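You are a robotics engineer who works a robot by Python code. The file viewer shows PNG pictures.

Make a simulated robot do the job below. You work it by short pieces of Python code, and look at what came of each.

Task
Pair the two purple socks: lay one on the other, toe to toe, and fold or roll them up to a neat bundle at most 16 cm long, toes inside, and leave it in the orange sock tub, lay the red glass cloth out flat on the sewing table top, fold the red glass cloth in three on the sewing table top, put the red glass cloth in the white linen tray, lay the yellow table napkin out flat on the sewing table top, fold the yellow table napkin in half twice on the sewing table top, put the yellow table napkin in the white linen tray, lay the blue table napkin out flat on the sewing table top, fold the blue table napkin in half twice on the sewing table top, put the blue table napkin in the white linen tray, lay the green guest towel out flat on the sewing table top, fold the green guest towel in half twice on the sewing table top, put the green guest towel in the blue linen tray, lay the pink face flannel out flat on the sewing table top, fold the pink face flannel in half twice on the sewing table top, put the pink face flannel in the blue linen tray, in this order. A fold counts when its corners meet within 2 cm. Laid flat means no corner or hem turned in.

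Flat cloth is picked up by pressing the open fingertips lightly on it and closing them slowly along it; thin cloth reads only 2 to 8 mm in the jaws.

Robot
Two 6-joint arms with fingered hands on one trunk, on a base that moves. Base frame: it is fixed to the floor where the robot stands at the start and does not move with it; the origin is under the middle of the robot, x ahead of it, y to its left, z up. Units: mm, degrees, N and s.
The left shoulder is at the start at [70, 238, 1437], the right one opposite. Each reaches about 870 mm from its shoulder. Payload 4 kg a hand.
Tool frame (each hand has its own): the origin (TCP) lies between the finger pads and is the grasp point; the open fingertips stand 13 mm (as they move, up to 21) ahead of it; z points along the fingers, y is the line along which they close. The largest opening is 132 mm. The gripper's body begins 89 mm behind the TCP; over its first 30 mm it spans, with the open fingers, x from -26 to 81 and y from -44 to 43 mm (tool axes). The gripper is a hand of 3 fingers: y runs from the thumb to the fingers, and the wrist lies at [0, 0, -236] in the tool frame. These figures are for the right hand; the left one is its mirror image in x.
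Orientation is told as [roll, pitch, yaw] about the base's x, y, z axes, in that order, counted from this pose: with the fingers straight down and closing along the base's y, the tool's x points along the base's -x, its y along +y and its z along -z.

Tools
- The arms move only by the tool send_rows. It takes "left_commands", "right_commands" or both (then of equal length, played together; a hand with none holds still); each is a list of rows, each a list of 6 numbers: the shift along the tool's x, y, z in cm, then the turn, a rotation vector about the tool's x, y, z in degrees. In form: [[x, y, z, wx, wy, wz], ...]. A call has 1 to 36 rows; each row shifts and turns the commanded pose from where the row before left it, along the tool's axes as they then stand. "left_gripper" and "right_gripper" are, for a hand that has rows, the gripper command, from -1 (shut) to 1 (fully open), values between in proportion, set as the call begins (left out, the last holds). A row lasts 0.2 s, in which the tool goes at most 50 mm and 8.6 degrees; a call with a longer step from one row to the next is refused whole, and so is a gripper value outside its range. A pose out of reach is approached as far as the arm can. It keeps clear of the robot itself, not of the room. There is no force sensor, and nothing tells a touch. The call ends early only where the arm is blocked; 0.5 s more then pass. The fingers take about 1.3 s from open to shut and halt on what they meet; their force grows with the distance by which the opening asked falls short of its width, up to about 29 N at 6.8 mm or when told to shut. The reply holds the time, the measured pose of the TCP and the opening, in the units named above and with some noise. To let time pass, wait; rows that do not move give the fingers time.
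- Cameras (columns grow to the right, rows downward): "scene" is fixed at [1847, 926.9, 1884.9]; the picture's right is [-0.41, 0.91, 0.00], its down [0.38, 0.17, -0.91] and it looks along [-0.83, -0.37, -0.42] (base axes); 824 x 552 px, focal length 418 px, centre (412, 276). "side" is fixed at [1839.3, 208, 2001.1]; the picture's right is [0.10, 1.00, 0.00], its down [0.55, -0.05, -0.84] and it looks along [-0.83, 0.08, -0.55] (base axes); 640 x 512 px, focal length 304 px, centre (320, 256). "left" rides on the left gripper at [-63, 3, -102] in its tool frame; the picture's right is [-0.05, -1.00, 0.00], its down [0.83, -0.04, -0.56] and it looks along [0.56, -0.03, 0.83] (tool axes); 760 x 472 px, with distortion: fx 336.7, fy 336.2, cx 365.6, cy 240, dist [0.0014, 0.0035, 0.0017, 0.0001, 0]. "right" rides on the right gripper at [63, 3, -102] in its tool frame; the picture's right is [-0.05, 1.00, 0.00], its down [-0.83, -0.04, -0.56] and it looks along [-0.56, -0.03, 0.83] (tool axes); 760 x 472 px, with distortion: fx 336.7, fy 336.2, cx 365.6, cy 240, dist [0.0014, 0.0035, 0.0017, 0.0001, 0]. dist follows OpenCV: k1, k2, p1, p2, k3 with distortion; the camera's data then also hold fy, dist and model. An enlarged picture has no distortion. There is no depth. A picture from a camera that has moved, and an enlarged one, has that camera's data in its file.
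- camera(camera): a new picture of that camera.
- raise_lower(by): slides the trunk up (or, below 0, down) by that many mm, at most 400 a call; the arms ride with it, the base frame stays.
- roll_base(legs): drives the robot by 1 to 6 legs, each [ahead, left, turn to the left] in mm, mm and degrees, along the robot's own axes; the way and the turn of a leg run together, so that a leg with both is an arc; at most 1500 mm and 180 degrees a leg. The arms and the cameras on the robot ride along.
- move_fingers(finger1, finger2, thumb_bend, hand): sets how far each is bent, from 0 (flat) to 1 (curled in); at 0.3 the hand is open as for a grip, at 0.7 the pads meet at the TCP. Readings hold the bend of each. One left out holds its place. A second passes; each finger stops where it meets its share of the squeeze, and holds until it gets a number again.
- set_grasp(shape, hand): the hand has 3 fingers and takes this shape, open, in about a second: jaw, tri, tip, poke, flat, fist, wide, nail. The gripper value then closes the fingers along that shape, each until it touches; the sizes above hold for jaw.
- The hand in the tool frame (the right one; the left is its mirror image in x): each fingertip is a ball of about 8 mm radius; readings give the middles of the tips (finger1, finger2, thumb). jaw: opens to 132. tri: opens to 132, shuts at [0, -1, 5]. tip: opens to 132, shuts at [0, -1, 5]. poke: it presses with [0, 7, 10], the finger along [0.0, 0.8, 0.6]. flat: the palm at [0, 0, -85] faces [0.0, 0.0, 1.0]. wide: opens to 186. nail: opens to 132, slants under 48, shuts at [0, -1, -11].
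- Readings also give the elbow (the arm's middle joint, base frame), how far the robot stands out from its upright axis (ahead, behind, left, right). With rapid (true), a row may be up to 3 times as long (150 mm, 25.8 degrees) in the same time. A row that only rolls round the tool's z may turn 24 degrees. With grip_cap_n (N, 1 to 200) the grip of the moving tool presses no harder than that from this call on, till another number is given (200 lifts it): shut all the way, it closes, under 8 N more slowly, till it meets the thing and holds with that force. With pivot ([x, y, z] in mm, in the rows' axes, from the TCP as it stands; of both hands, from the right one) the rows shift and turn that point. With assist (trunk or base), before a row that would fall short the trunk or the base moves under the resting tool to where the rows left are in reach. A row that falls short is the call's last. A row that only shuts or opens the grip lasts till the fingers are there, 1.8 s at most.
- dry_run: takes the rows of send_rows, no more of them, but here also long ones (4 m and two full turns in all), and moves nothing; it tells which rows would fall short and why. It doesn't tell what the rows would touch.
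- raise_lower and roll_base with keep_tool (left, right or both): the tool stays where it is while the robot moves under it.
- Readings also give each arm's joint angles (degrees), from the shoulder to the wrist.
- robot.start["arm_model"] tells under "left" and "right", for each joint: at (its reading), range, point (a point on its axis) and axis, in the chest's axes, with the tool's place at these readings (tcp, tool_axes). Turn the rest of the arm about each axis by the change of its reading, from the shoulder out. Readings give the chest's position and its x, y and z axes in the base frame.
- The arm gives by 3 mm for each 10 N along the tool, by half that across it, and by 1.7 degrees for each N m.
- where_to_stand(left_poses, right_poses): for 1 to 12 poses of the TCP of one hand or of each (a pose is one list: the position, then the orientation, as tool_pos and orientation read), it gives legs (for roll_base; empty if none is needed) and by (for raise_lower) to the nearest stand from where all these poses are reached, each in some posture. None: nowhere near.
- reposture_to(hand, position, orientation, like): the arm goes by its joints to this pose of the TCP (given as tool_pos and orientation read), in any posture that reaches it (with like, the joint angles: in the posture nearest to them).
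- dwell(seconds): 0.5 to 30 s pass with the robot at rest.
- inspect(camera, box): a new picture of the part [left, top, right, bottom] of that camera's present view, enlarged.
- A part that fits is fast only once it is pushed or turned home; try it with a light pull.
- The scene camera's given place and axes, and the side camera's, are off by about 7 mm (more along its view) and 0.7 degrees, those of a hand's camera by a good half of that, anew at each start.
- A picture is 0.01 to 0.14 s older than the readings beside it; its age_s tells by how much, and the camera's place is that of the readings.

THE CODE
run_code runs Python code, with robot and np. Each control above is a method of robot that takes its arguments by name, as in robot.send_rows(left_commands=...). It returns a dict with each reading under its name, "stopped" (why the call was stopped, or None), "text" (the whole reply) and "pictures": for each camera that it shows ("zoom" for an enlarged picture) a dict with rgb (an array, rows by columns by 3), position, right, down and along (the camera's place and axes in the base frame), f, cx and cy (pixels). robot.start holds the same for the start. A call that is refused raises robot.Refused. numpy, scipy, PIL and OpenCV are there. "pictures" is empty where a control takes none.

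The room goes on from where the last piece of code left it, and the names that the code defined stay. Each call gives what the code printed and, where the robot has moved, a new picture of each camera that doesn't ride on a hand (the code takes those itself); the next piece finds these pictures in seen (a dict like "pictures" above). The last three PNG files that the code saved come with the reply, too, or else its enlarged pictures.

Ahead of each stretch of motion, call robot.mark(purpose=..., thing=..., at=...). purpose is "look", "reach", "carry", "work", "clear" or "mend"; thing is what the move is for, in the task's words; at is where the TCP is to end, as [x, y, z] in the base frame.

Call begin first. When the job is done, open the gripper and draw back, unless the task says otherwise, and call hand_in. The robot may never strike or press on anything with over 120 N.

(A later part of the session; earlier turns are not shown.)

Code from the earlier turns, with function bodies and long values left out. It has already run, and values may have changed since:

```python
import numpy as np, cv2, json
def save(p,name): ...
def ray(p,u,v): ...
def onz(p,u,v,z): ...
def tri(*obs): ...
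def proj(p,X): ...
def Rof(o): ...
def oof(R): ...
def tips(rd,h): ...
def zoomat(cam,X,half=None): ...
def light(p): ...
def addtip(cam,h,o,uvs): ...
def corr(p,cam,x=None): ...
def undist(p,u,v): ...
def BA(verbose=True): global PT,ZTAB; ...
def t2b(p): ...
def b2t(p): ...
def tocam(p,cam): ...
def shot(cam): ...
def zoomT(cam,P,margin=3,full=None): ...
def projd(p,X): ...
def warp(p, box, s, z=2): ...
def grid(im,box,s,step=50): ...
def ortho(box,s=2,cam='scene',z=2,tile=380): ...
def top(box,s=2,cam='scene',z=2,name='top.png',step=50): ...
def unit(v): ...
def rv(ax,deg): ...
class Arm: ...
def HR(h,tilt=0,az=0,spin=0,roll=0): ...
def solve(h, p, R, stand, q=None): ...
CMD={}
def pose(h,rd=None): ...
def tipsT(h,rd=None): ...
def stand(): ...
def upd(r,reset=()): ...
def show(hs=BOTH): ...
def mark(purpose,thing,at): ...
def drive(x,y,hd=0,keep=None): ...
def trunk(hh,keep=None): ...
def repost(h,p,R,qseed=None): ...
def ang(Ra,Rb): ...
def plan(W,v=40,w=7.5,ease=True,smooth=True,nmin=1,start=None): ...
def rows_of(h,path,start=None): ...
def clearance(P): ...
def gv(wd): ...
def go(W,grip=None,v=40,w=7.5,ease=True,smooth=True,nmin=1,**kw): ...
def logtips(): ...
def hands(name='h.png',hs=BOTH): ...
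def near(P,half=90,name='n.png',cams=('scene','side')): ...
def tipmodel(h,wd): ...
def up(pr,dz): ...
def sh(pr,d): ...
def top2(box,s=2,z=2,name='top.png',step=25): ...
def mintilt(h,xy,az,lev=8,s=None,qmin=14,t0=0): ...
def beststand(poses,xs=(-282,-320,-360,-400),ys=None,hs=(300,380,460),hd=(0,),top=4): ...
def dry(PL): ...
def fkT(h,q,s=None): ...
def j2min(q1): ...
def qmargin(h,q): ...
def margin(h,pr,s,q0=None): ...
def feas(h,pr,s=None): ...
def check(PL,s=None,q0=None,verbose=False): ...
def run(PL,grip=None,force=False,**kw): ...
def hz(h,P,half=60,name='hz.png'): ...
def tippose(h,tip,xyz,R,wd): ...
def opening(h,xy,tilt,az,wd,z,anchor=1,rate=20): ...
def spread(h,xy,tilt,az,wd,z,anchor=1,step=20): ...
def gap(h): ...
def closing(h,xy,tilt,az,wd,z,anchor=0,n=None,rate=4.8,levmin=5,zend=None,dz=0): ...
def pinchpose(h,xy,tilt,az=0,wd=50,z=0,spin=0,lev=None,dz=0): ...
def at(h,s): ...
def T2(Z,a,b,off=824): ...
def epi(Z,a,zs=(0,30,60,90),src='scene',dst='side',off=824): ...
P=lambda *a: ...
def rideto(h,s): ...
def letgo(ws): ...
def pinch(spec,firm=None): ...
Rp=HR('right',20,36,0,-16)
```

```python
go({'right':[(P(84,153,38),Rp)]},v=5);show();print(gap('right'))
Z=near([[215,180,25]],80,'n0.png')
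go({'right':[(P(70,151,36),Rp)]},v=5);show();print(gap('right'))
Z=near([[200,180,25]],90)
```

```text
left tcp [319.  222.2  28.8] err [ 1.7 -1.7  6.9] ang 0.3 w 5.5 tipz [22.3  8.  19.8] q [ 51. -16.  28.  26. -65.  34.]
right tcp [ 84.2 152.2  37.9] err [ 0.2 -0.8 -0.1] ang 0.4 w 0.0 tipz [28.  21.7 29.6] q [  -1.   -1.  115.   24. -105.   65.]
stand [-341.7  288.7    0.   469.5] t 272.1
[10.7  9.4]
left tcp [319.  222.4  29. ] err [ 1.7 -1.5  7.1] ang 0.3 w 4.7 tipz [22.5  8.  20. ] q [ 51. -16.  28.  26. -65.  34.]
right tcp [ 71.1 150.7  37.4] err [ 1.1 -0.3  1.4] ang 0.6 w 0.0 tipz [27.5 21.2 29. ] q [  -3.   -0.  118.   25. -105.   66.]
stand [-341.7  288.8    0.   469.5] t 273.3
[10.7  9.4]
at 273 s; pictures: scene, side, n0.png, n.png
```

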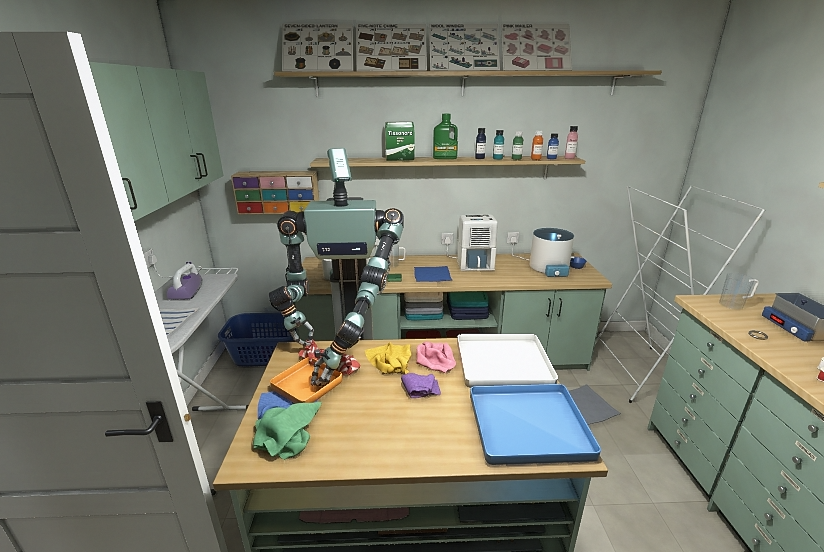

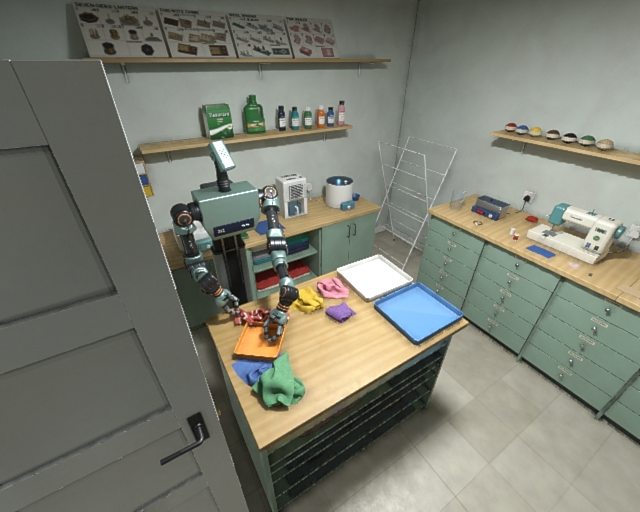

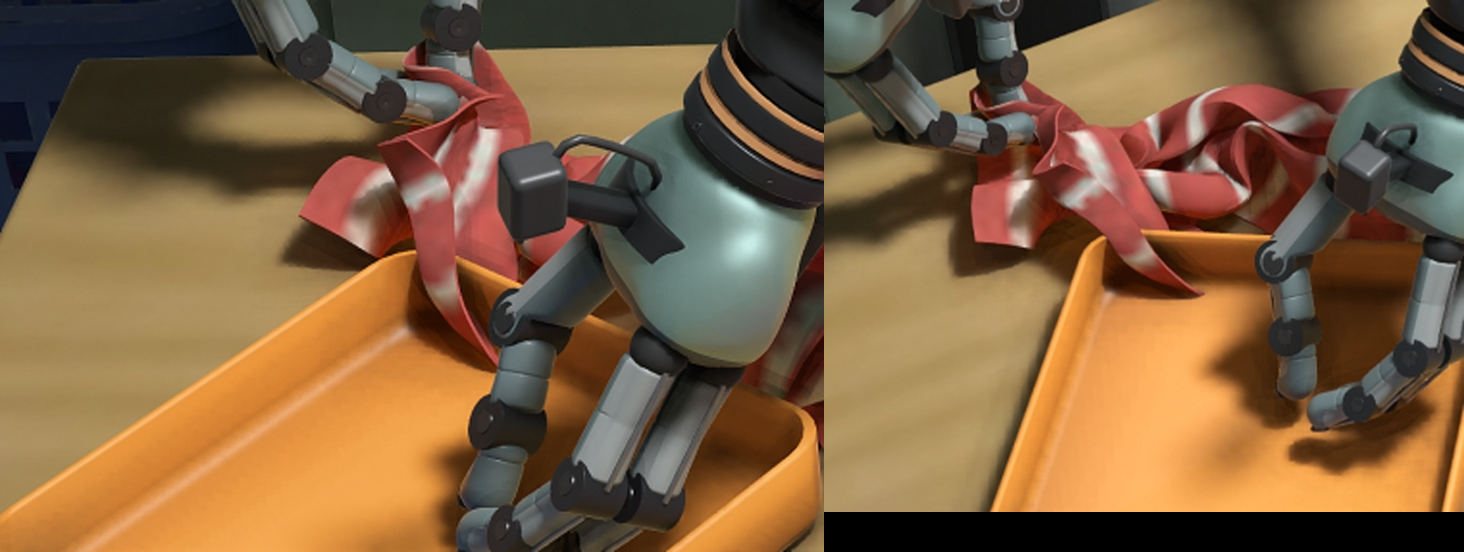

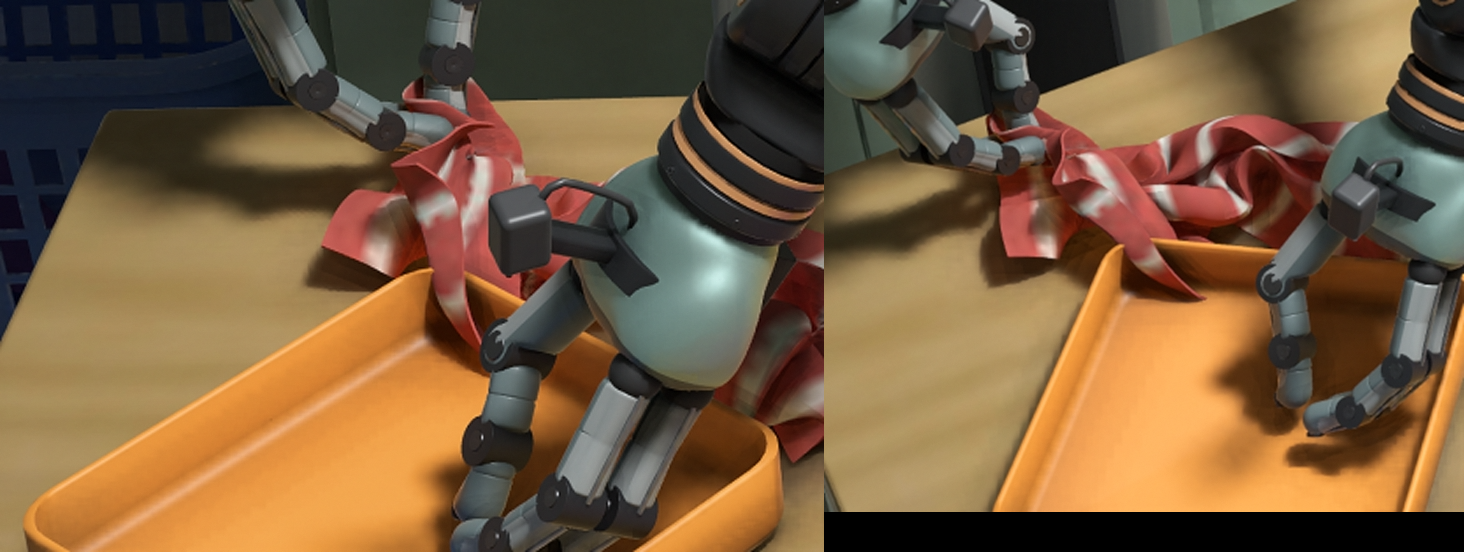

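```python
go({'right':[(P(52,149,36),Rp)]},v=5);show();print(gap('right'))
Z=near([[200,180,25]],90,'n0.png')
e=pose('right')[0]-CMD['right'][0]
if e[0]<6:
    go({'right':[(P(36,146,36),Rp)]},v=5);show();print(gap('right'))
Z=near([[200,180,25]],100)
```

```text
left tcp [318.6 222.2  28.5] err [ 1.3 -1.7  6.6] ang 0.4 w 5.5 tipz [22.   7.1 19.5] q [ 51. -16.  29.  25. -65.  34.]
right tcp [ 54.4 148.5  38.3] err [ 2.4 -0.5  2.3] ang 0.6 w 0.0 tipz [28.4 22.1 29.9] q [  -6.    0.  121.   25. -105.   66.]
stand [-342.2  288.5    0.   469.5] t 274.9
[10.7  9.4]
left tcp [318.7 220.8  28.2] err [ 1.4 -3.1  6.3] ang 0.6 w 4.8 tipz [21.7  7.  19.2] q [ 50. -16.  29.  25. -65.  35.]
right tcp [ 40.2 146.8  37.5] err [4.2 0.8 1.5] ang 0.9 w 0.0 tipz [27.7 21.2 29.2] q [  -9.    1.  123.   26. -104.   66.]
stand [-342.2  288.6    0.   469.5] t 276.3
[10.7  9.4]
at 276 s; pictures: scene, side, n0.png, n.png
```

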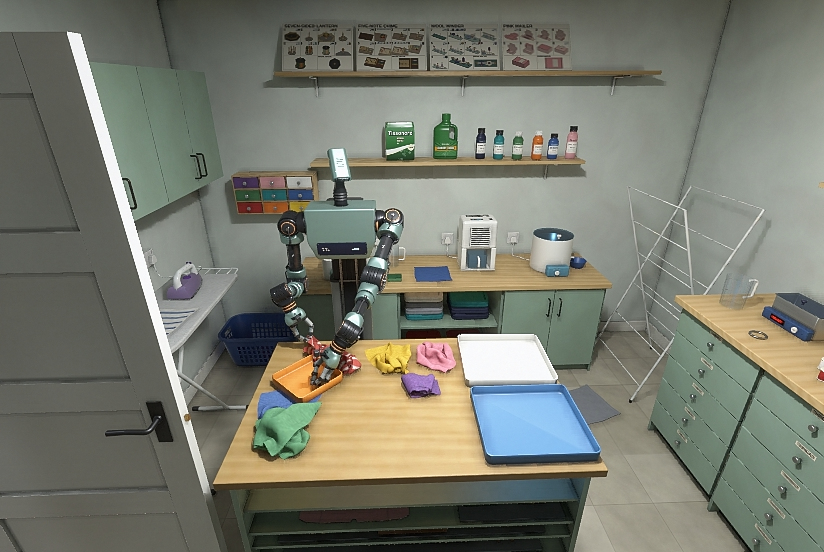

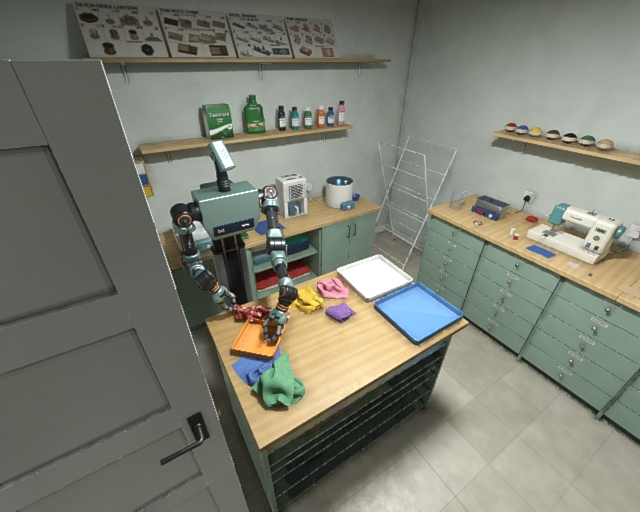

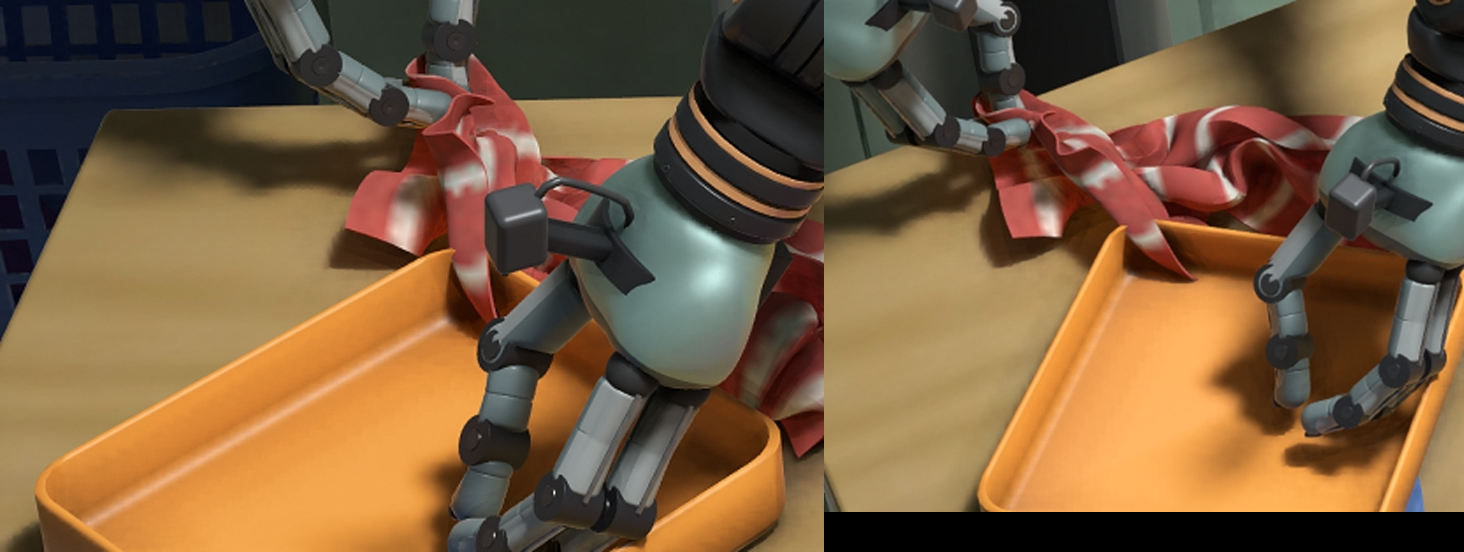

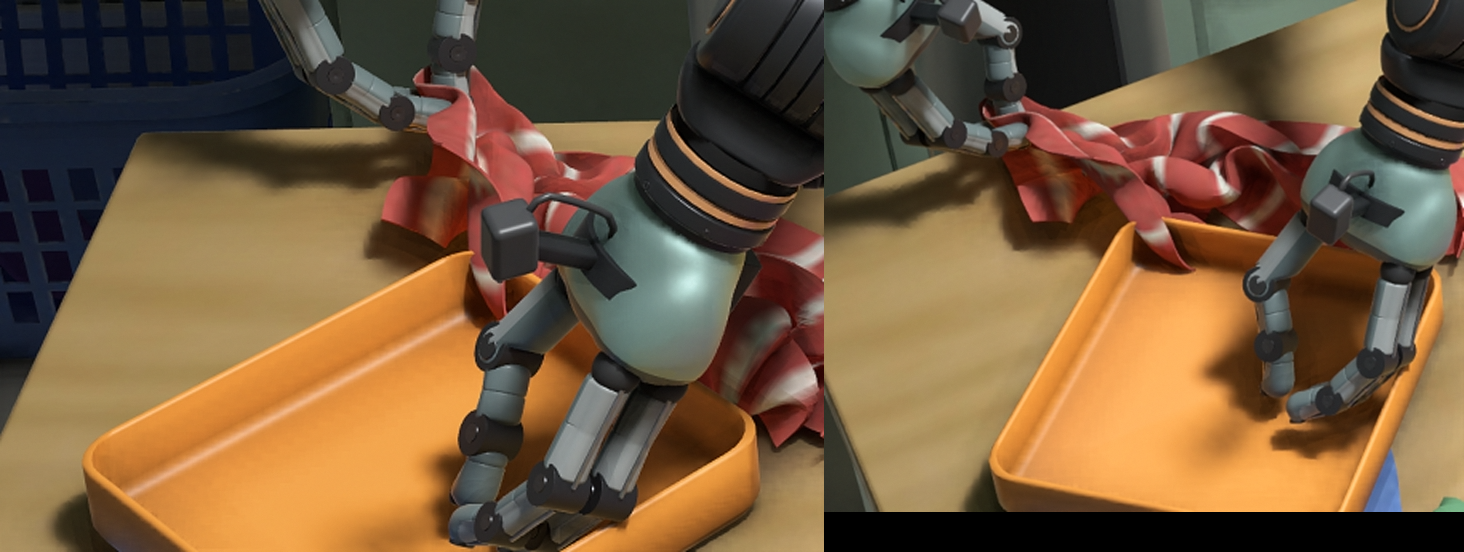

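```python
show(('left','right'))
print(stand())
print(tipsT('left'),tipsT('right'),gap('right'))
top2((0,600,0,500),1.3,20,'t2.png',50)
Z=near([(250,170,20)],220,'n.png')
hands(name='h.png')
```

```text
left tcp [318.7 220.8  28.2] err [ 1.4 -3.1  6.3] ang 0.6 w 4.8 tipz [21.7  7.  19.2] q [ 50. -16.  29.  25. -65.  35.]
right tcp [ 40.2 146.8  37.5] err [4.2 0.8 1.5] ang 0.9 w 0.0 tipz [27.7 21.2 29.2] q [  -9.    1.  123.   26. -104.   66.]
stand [-342.2  288.6    0.   469.5] t 276.3
(np.float64(-342.2423675479724), np.float64(288.62145078832685), 0.010000000000001563, np.float64(469.5))
[[334.  215.2  29.7]
 [322.  230.3  15. ]
 [309.2 212.6  27.2]] [[ 51.2 153.4  35.7]
 [ 30.8 142.8  29.2]
 [ 35.2 155.2  37.2]] [10.7  9.4]
at 276 s; pictures: t2.png, n.png, h.png
```

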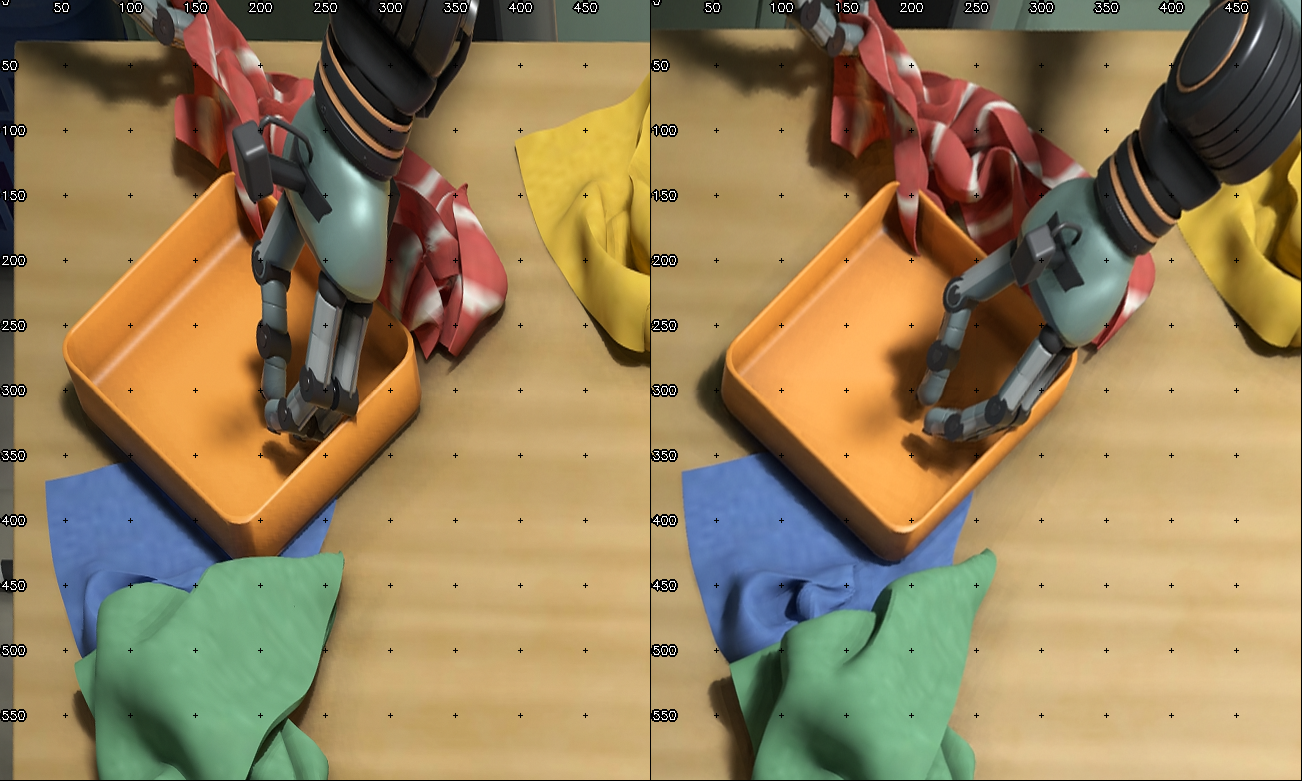

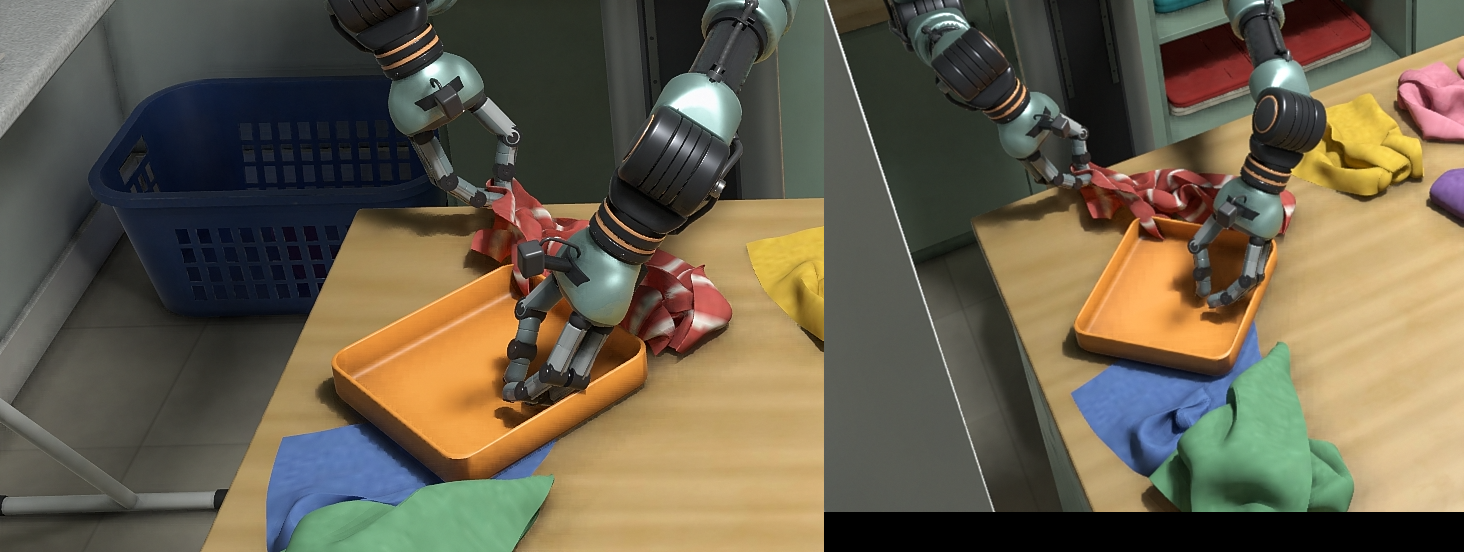

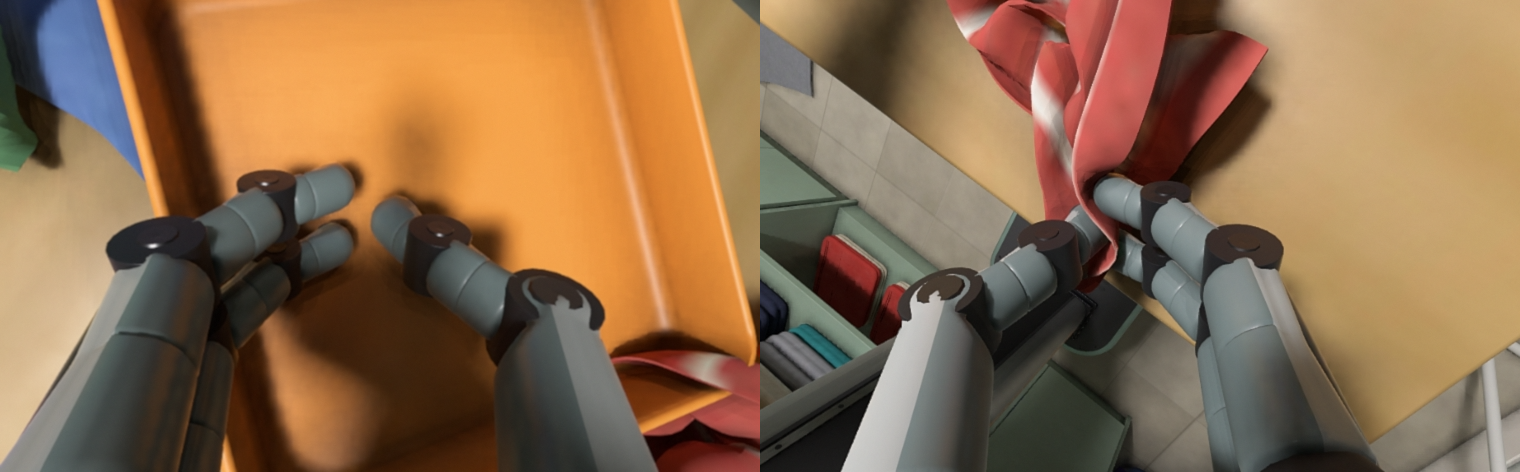

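```python
Z=near([(165,195,20)],60,'n.png')
```

```text
at 276 s; pictures: n.png
```

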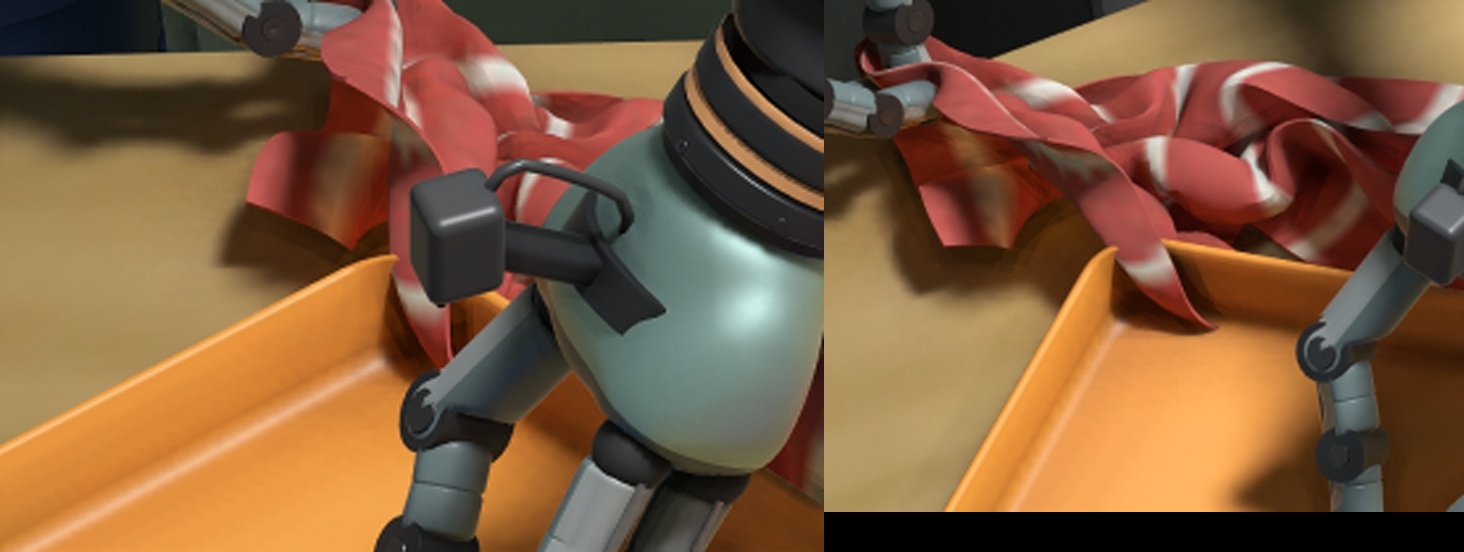

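```python
r=robot.inspect(camera='left',box=[560,300,760,472])
from PIL import Image
Image.fromarray(r['pictures']['zoom']['rgb']).save('z1.png')
Z=near([(185,195,15)],30,'n.png')
```

```text
at 276 s; pictures: z1.png, n.png
```

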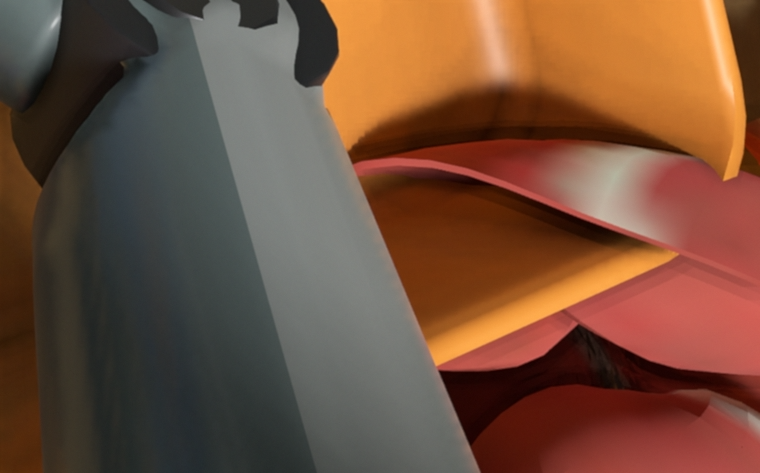

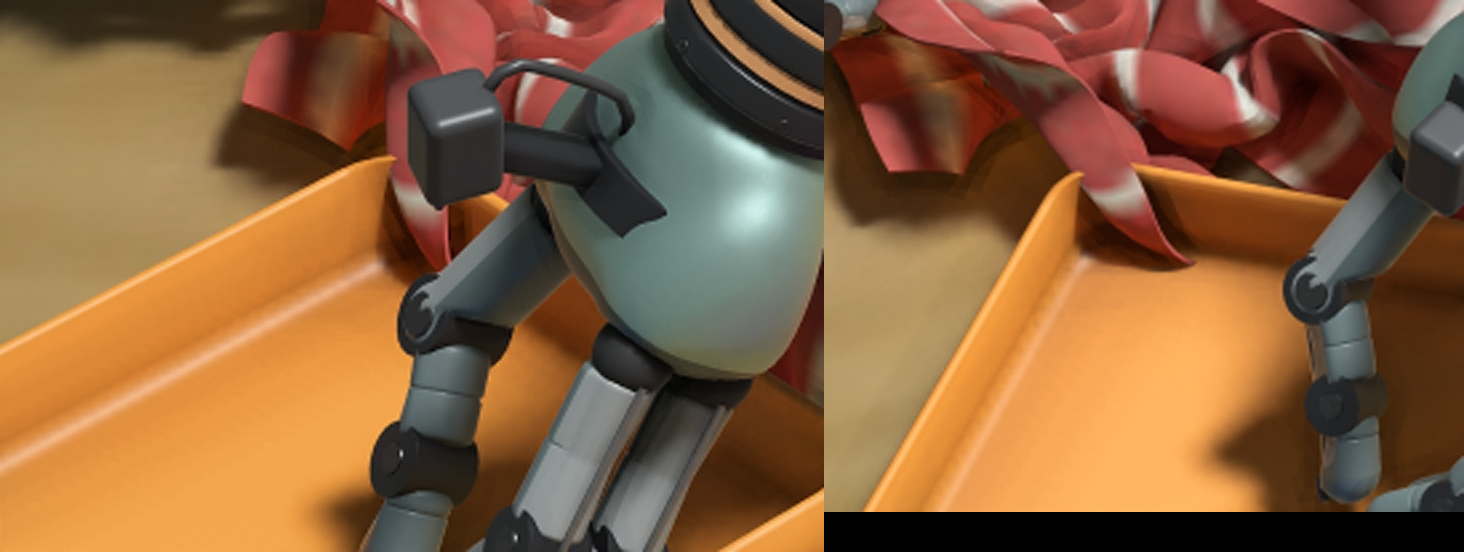

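```python
p,R=CMD['right']
d=np.array([-0.94,-0.30,0.15]);d/=np.linalg.norm(d)
for k in (10,20,30,45,60):
    print(k,feas('right',(p+d*k,R),stand())[:3])
```

```text
10 (0.0, 11, 184)
20 (0.0, 11, 189)
30 (0.0, 11, 193)
45 (0.0, 12, 199)
60 (0.0, 11, 206)
at 276 s; pictures: none, as the robot has not moved
```

```python
mark('mend','red glass cloth',p+d*24)
for k in (8,16,24):
    go({'right':[(p+d*k,R)]},v=8,ease=False)
    show(); print(gap('right'))
    e=pose('right')[0]-CMD['right'][0]
    if np.linalg.norm(e)>9 or gap('right').max()<7: break
Z=near([(200,180,20)],130,'n.png')
```

```text
left tcp [318.7 220.8  28.6] err [ 1.4 -3.1  6.7] ang 0.5 w 6.1 tipz [22.1  7.6 19.6] q [ 51. -16.  28.  25. -65.  34.]
right tcp [ 27.8 141.8  38. ] err [-0.7 -1.8  0.8] ang 0.4 w 0.0 tipz [28.8 21.8 29.7] q [ -11.    2.  125.   27. -104.   67.]
stand [-343.1  286.6    0.   471.6] t 277.0
[10.1  9.4]
left tcp [319.1 221.1  28.5] err [ 1.8 -2.8  6.6] ang 0.7 w 5.1 tipz [22.   7.1 19.4] q [ 51. -16.  29.  25. -65.  34.]
right tcp [ 21.2 139.9  38.4] err [ 0.3 -1.3 -0. ] ang 0.4 w 0.0 tipz [29.  22.2 30.1] q [ -12.    3.  126.   28. -104.   67.]
stand [-342.6  288.6    0.   469.8] t 277.9
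[10.2  9.4]
left tcp [319.2 221.2  28.5] err [ 1.9 -2.7  6.6] ang 0.6 w 4.4 tipz [22.   7.  19.5] q [ 51. -16.  29.  25. -65.  35.]
right tcp [ 17.5 138.1  42.1] err [ 4.1 -0.7  2.5] ang 0.6 w 0.0 tipz [32.7 25.9 33.8] q [ -13.    4.  127.   29. -103.   68.]
stand [-342.4  288.7    0.   469.8] t 278.4
[10.2  9.4]
at 278 s; pictures: scene, side, n.png
```

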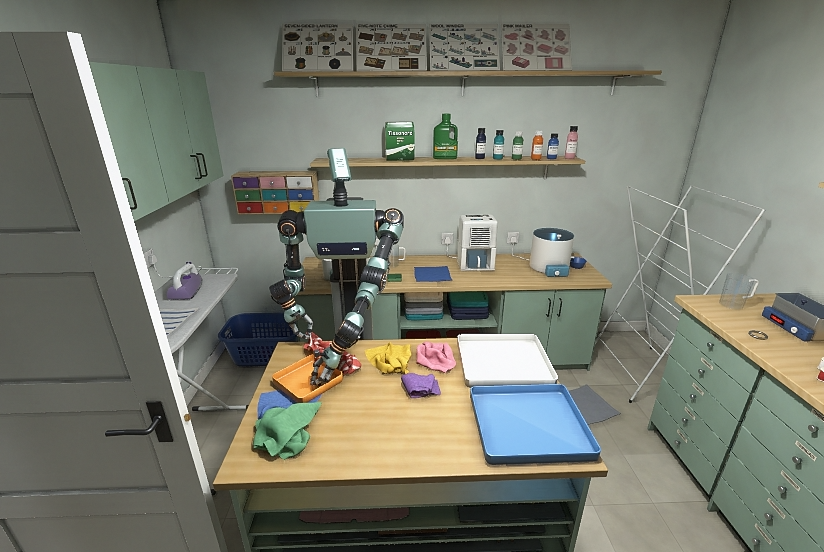

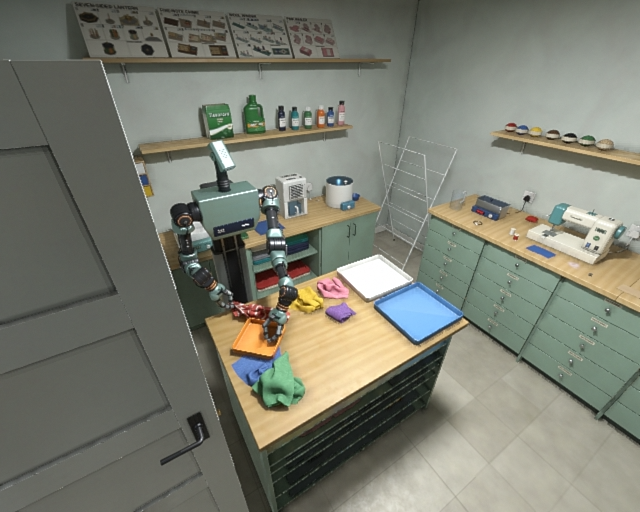

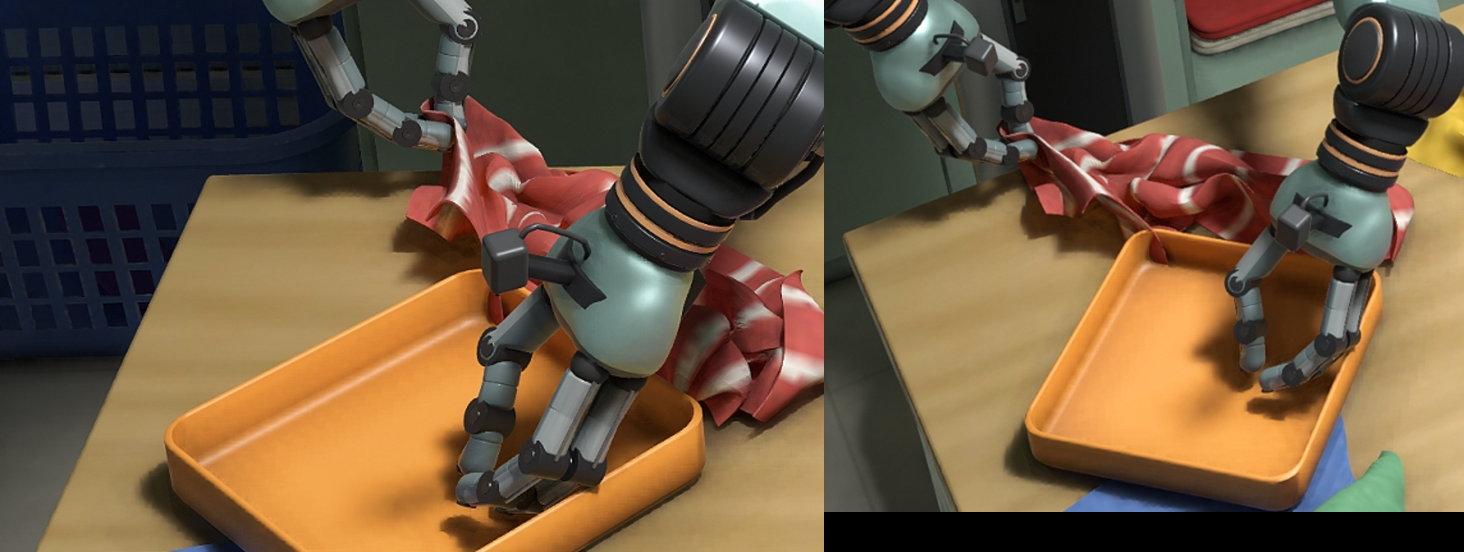

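```python
mark('mend','red glass cloth',p+d*52)
for k in (38,52):
    go({'right':[(p+d*k,R)]},v=7,ease=False)
    show(); print(gap('right'))
    e=pose('right')[0]-CMD['right'][0]
    if np.linalg.norm(e)>9 or gap('right').max()<7: break
Z=near([(170,180,20)],110,'n.png')
```

```text
left tcp [316.  219.6  29.9] err [-1.3 -4.3  8. ] ang 1.1 w 3.7 tipz [23.5  9.6 20.8] q [ 50. -16.  30.  24. -65.  36.]
right tcp [  6.4 133.7  42.9] err [ 6.2 -0.9  1.2] ang 1.0 w 0.0 tipz [33.5 26.6 34.5] q [ -15.    6.  130.   30. -102.   69.]
stand [-342.8  289.     0.   469.9] t 279.3
[11.8  9.4]
left tcp [317.1 217.5  29.5] err [-0.2 -6.4  7.6] ang 1.6 w 4.5 tipz [23.1  9.4 20.3] q [ 49. -17.  31.  23. -65.  36.]
right tcp [ -5.9 131.4  45.3] err [7.1 1.  1.5] ang 1.4 w 0.0 tipz [34.5 28.9 36.9] q [ -18.    8.  132.   32. -101.   70.]
stand [-343.   288.6    0.   469.9] t 280.3
[13.   9.4]
at 280 s; pictures: scene, side, n.png
```

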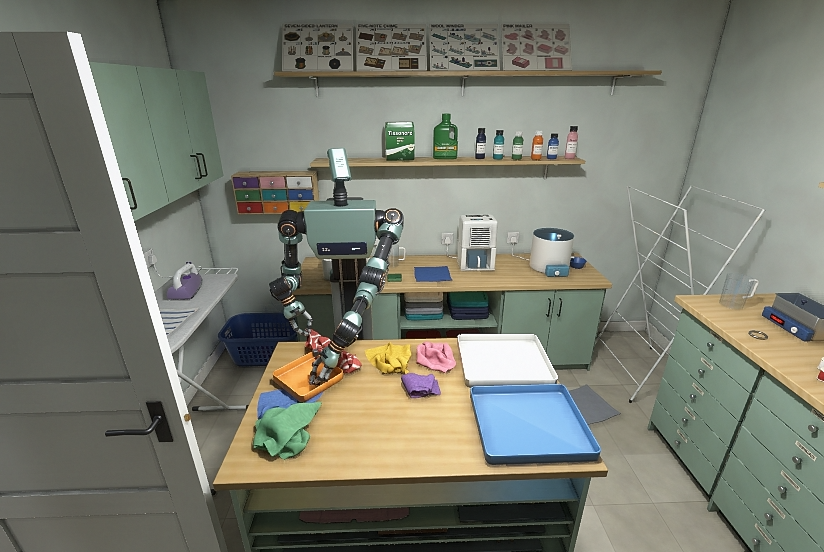

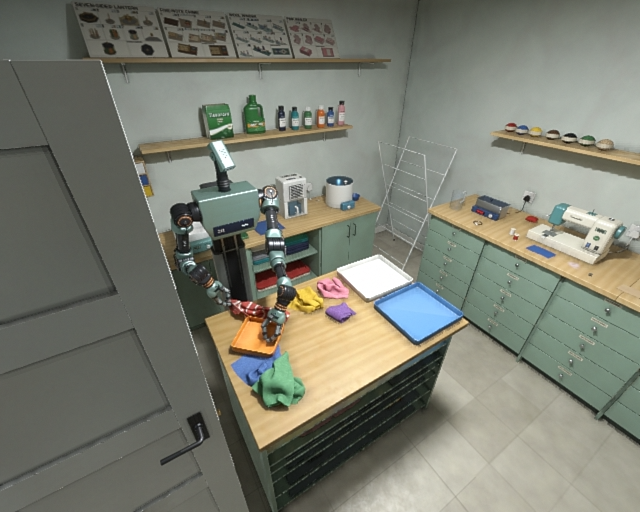

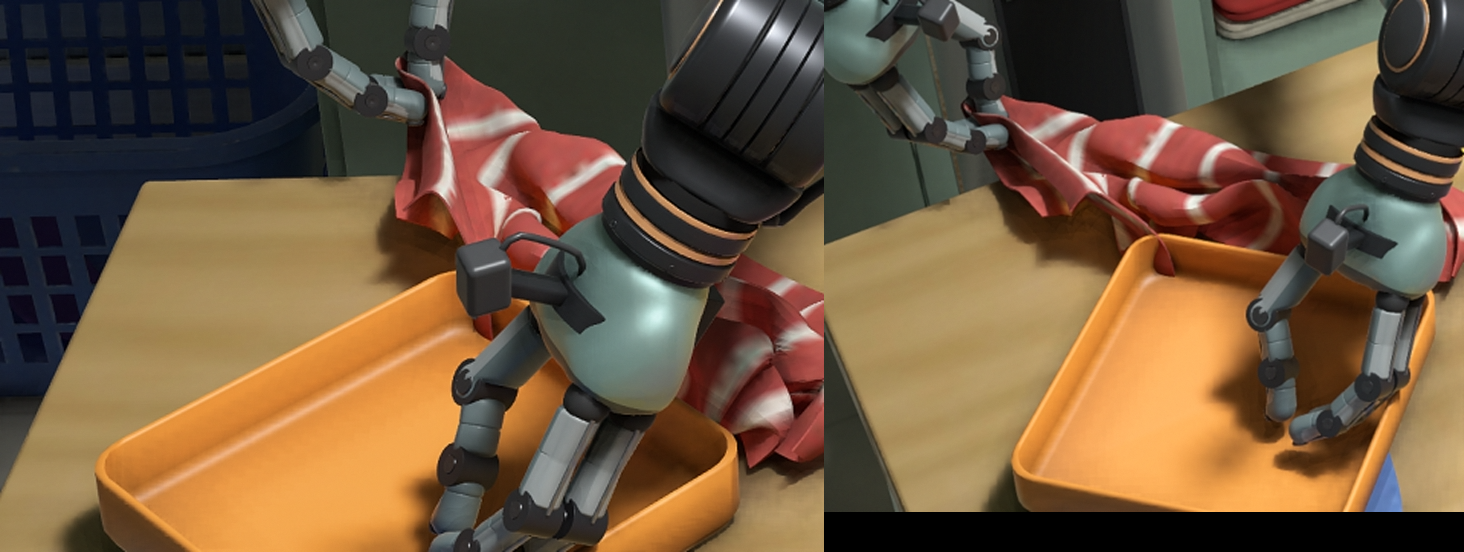

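```python
Z=near([(150,185,15)],28,'n.png')
hands(name='h.png')
```

```text
at 280 s; pictures: n.png, h.png
```

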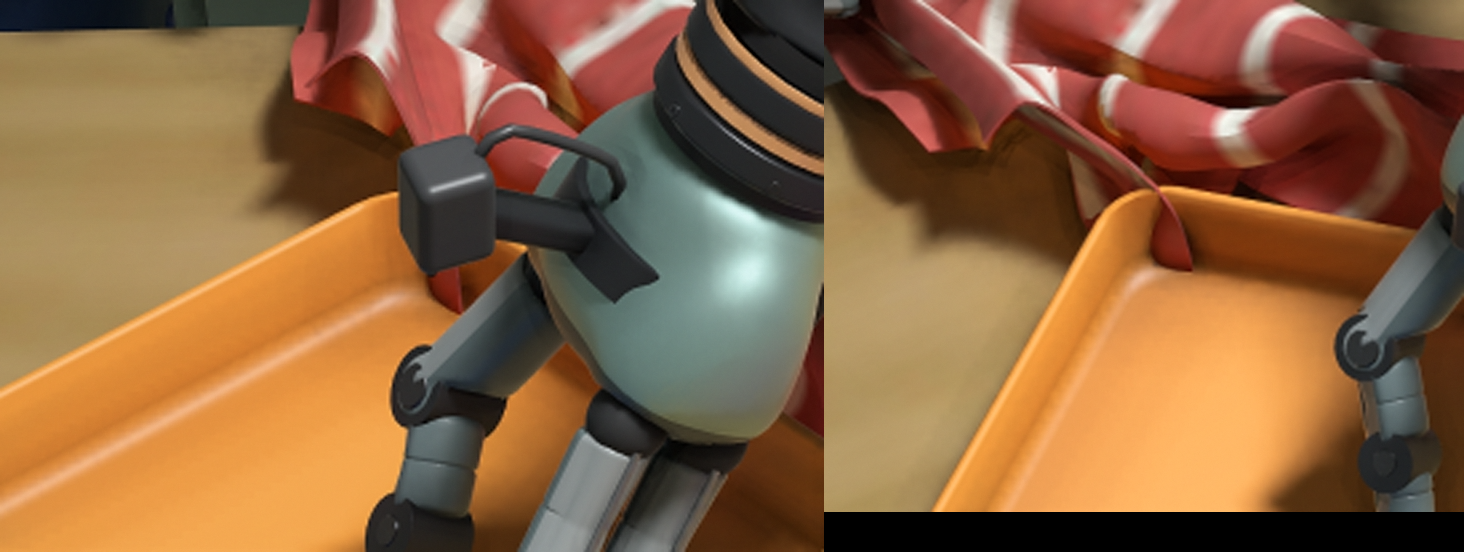

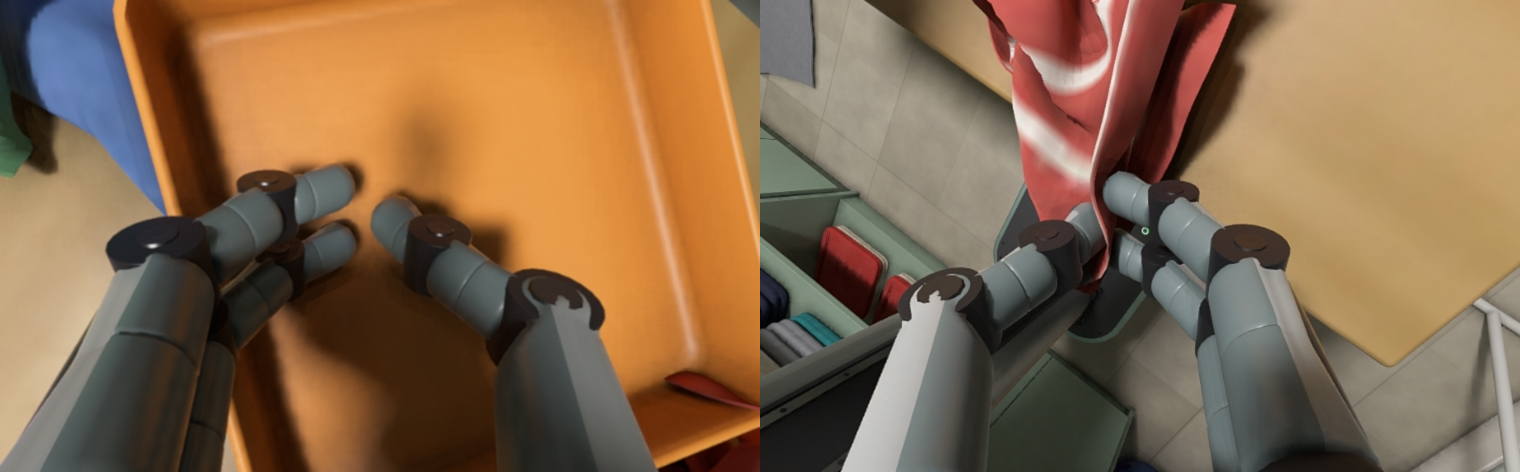

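```python
print('tip',T2(Z,(462,314),(1192,270)))
print('junction',onz(Z['side'],1152-824,258,6),'rim',onz(Z['side'],1160-824,192,38), onz(Z['side'],1160-824,192,42))
top2((50,470,20,400),1.7,38,'t2.png',50)
L=shot('left')
for uv,z in (((667,377),4),((700,372),6),((722,398),20)):
    print(uv,onz(L,*uv,z))
r=robot.inspect(camera='left',box=[640,340,760,440])
Image.fromarray(r['pictures']['zoom']['rgb']).save('z1.png')
r=robot.inspect(camera='right',box=[180,0,520,220])
Image.fromarray(r['pictures']['zoom']['rgb']).save('z2.png')
```

```text
tip (array([156.7, 197.6,  11.1]), [0.0, 0.0])
junction [139.9 189.9   6. ] rim [145.8 194.5  38. ] [149.9 193.4  42. ]
(667, 377) [148.7 192.9   4. ]
(700, 372) [135.5 182.3   6. ]
(722, 398) [139.8 191.6  20. ]
at 280 s; pictures: t2.png, z1.png, z2.png
```

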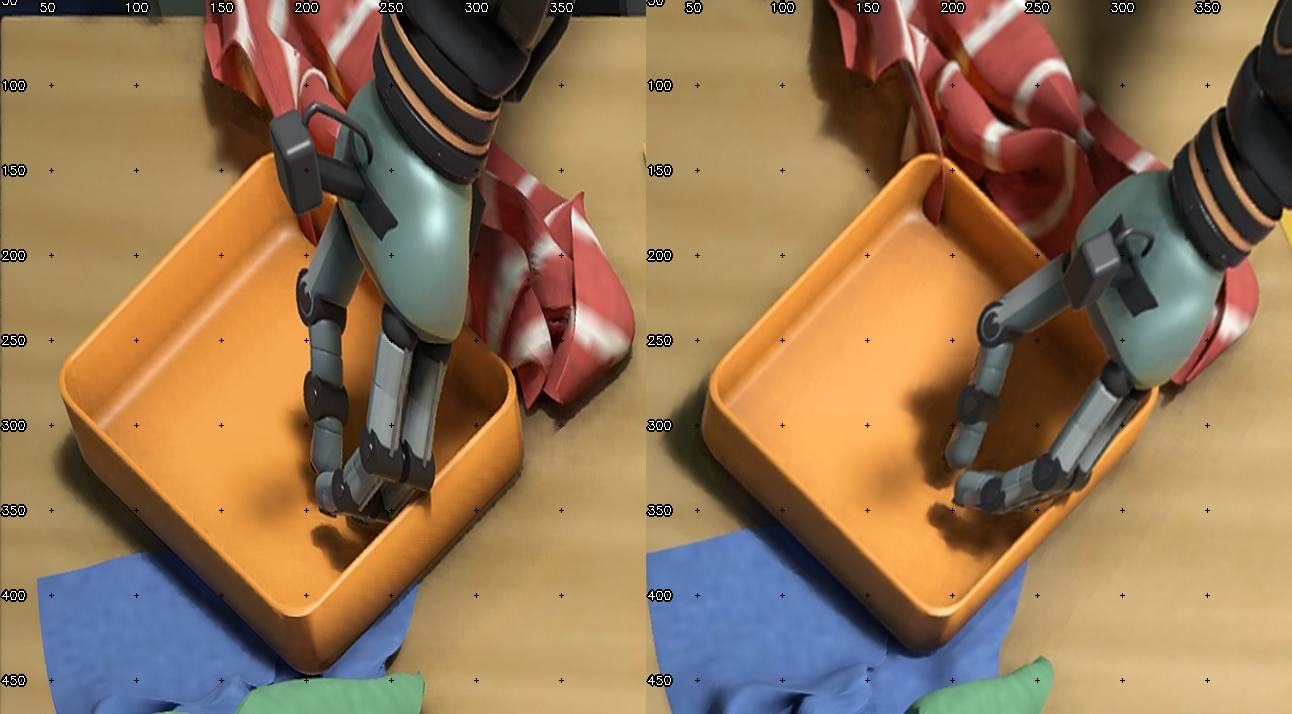

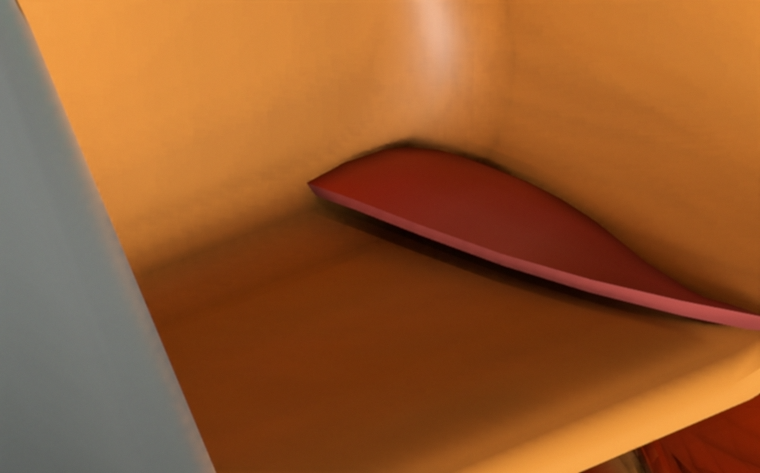

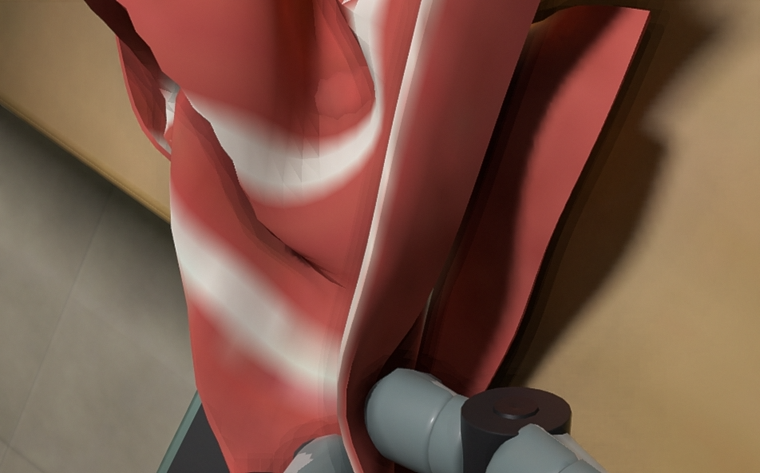

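```python
p0,R=CMD['right']
piv=np.array([145,192,25.]);rad=p0-piv;L0=np.linalg.norm(rad);u=rad[:2]/np.linalg.norm(rad[:2])
def arc(e,dl): return piv+(L0+dl)*np.r_[u*np.cos(np.radians(e)),np.sin(np.radians(e))]
print(L0,np.degrees(np.arcsin(rad[2]/L0)))
mark('mend','red glass cloth',arc(22,8))
for e_,dl in ((14,4),(22,8)):
    go({'right':[(arc(e_,dl),R)]},v=10,ease=False)
    show(); print(gap('right'))
    e=pose('right')[0]-CMD['right'][0]
    if np.linalg.norm(e)>13 or gap('right').max()<7: break
Z=near([(170,180,20)],110,'n.png')
```

```text
170.6124916854748 6.331493435075903
left tcp [316.1 215.9  29.5] err [-1.2 -8.   7.6] ang 1.6 w 4.9 tipz [23.1  9.4 20.3] q [ 49. -17.  32.  23. -66.  36.]
right tcp [ -6.1 129.8  67.1] err [ 6.7 -0.6 -0.1] ang 1.3 w 0.0 tipz [55.5 50.8 58.7] q [ -16.    9.  135.   34. -104.   73.]
stand [-342.8  289.5    0.   470.7] t 281.5
[14.5  9.4]
left tcp [318.3 217.6  32.1] err [ 1.  -6.3 10.2] ang 1.4 w 7.0 tipz [25.7 12.  22.9] q [ 50. -17.  31.  24. -66.  36.]
right tcp [ -5.1 130.5  89.4] err [ 4.2 -1.3 -2.5] ang 1.0 w 0.0 tipz [77.7 73.2 81. ] q [ -13.    9.  137.   35. -109.   76.]
stand [-343.8  288.3    0.   469.8] t 282.6
[14.5  9.4]
at 283 s; pictures: scene, side, n.png
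```

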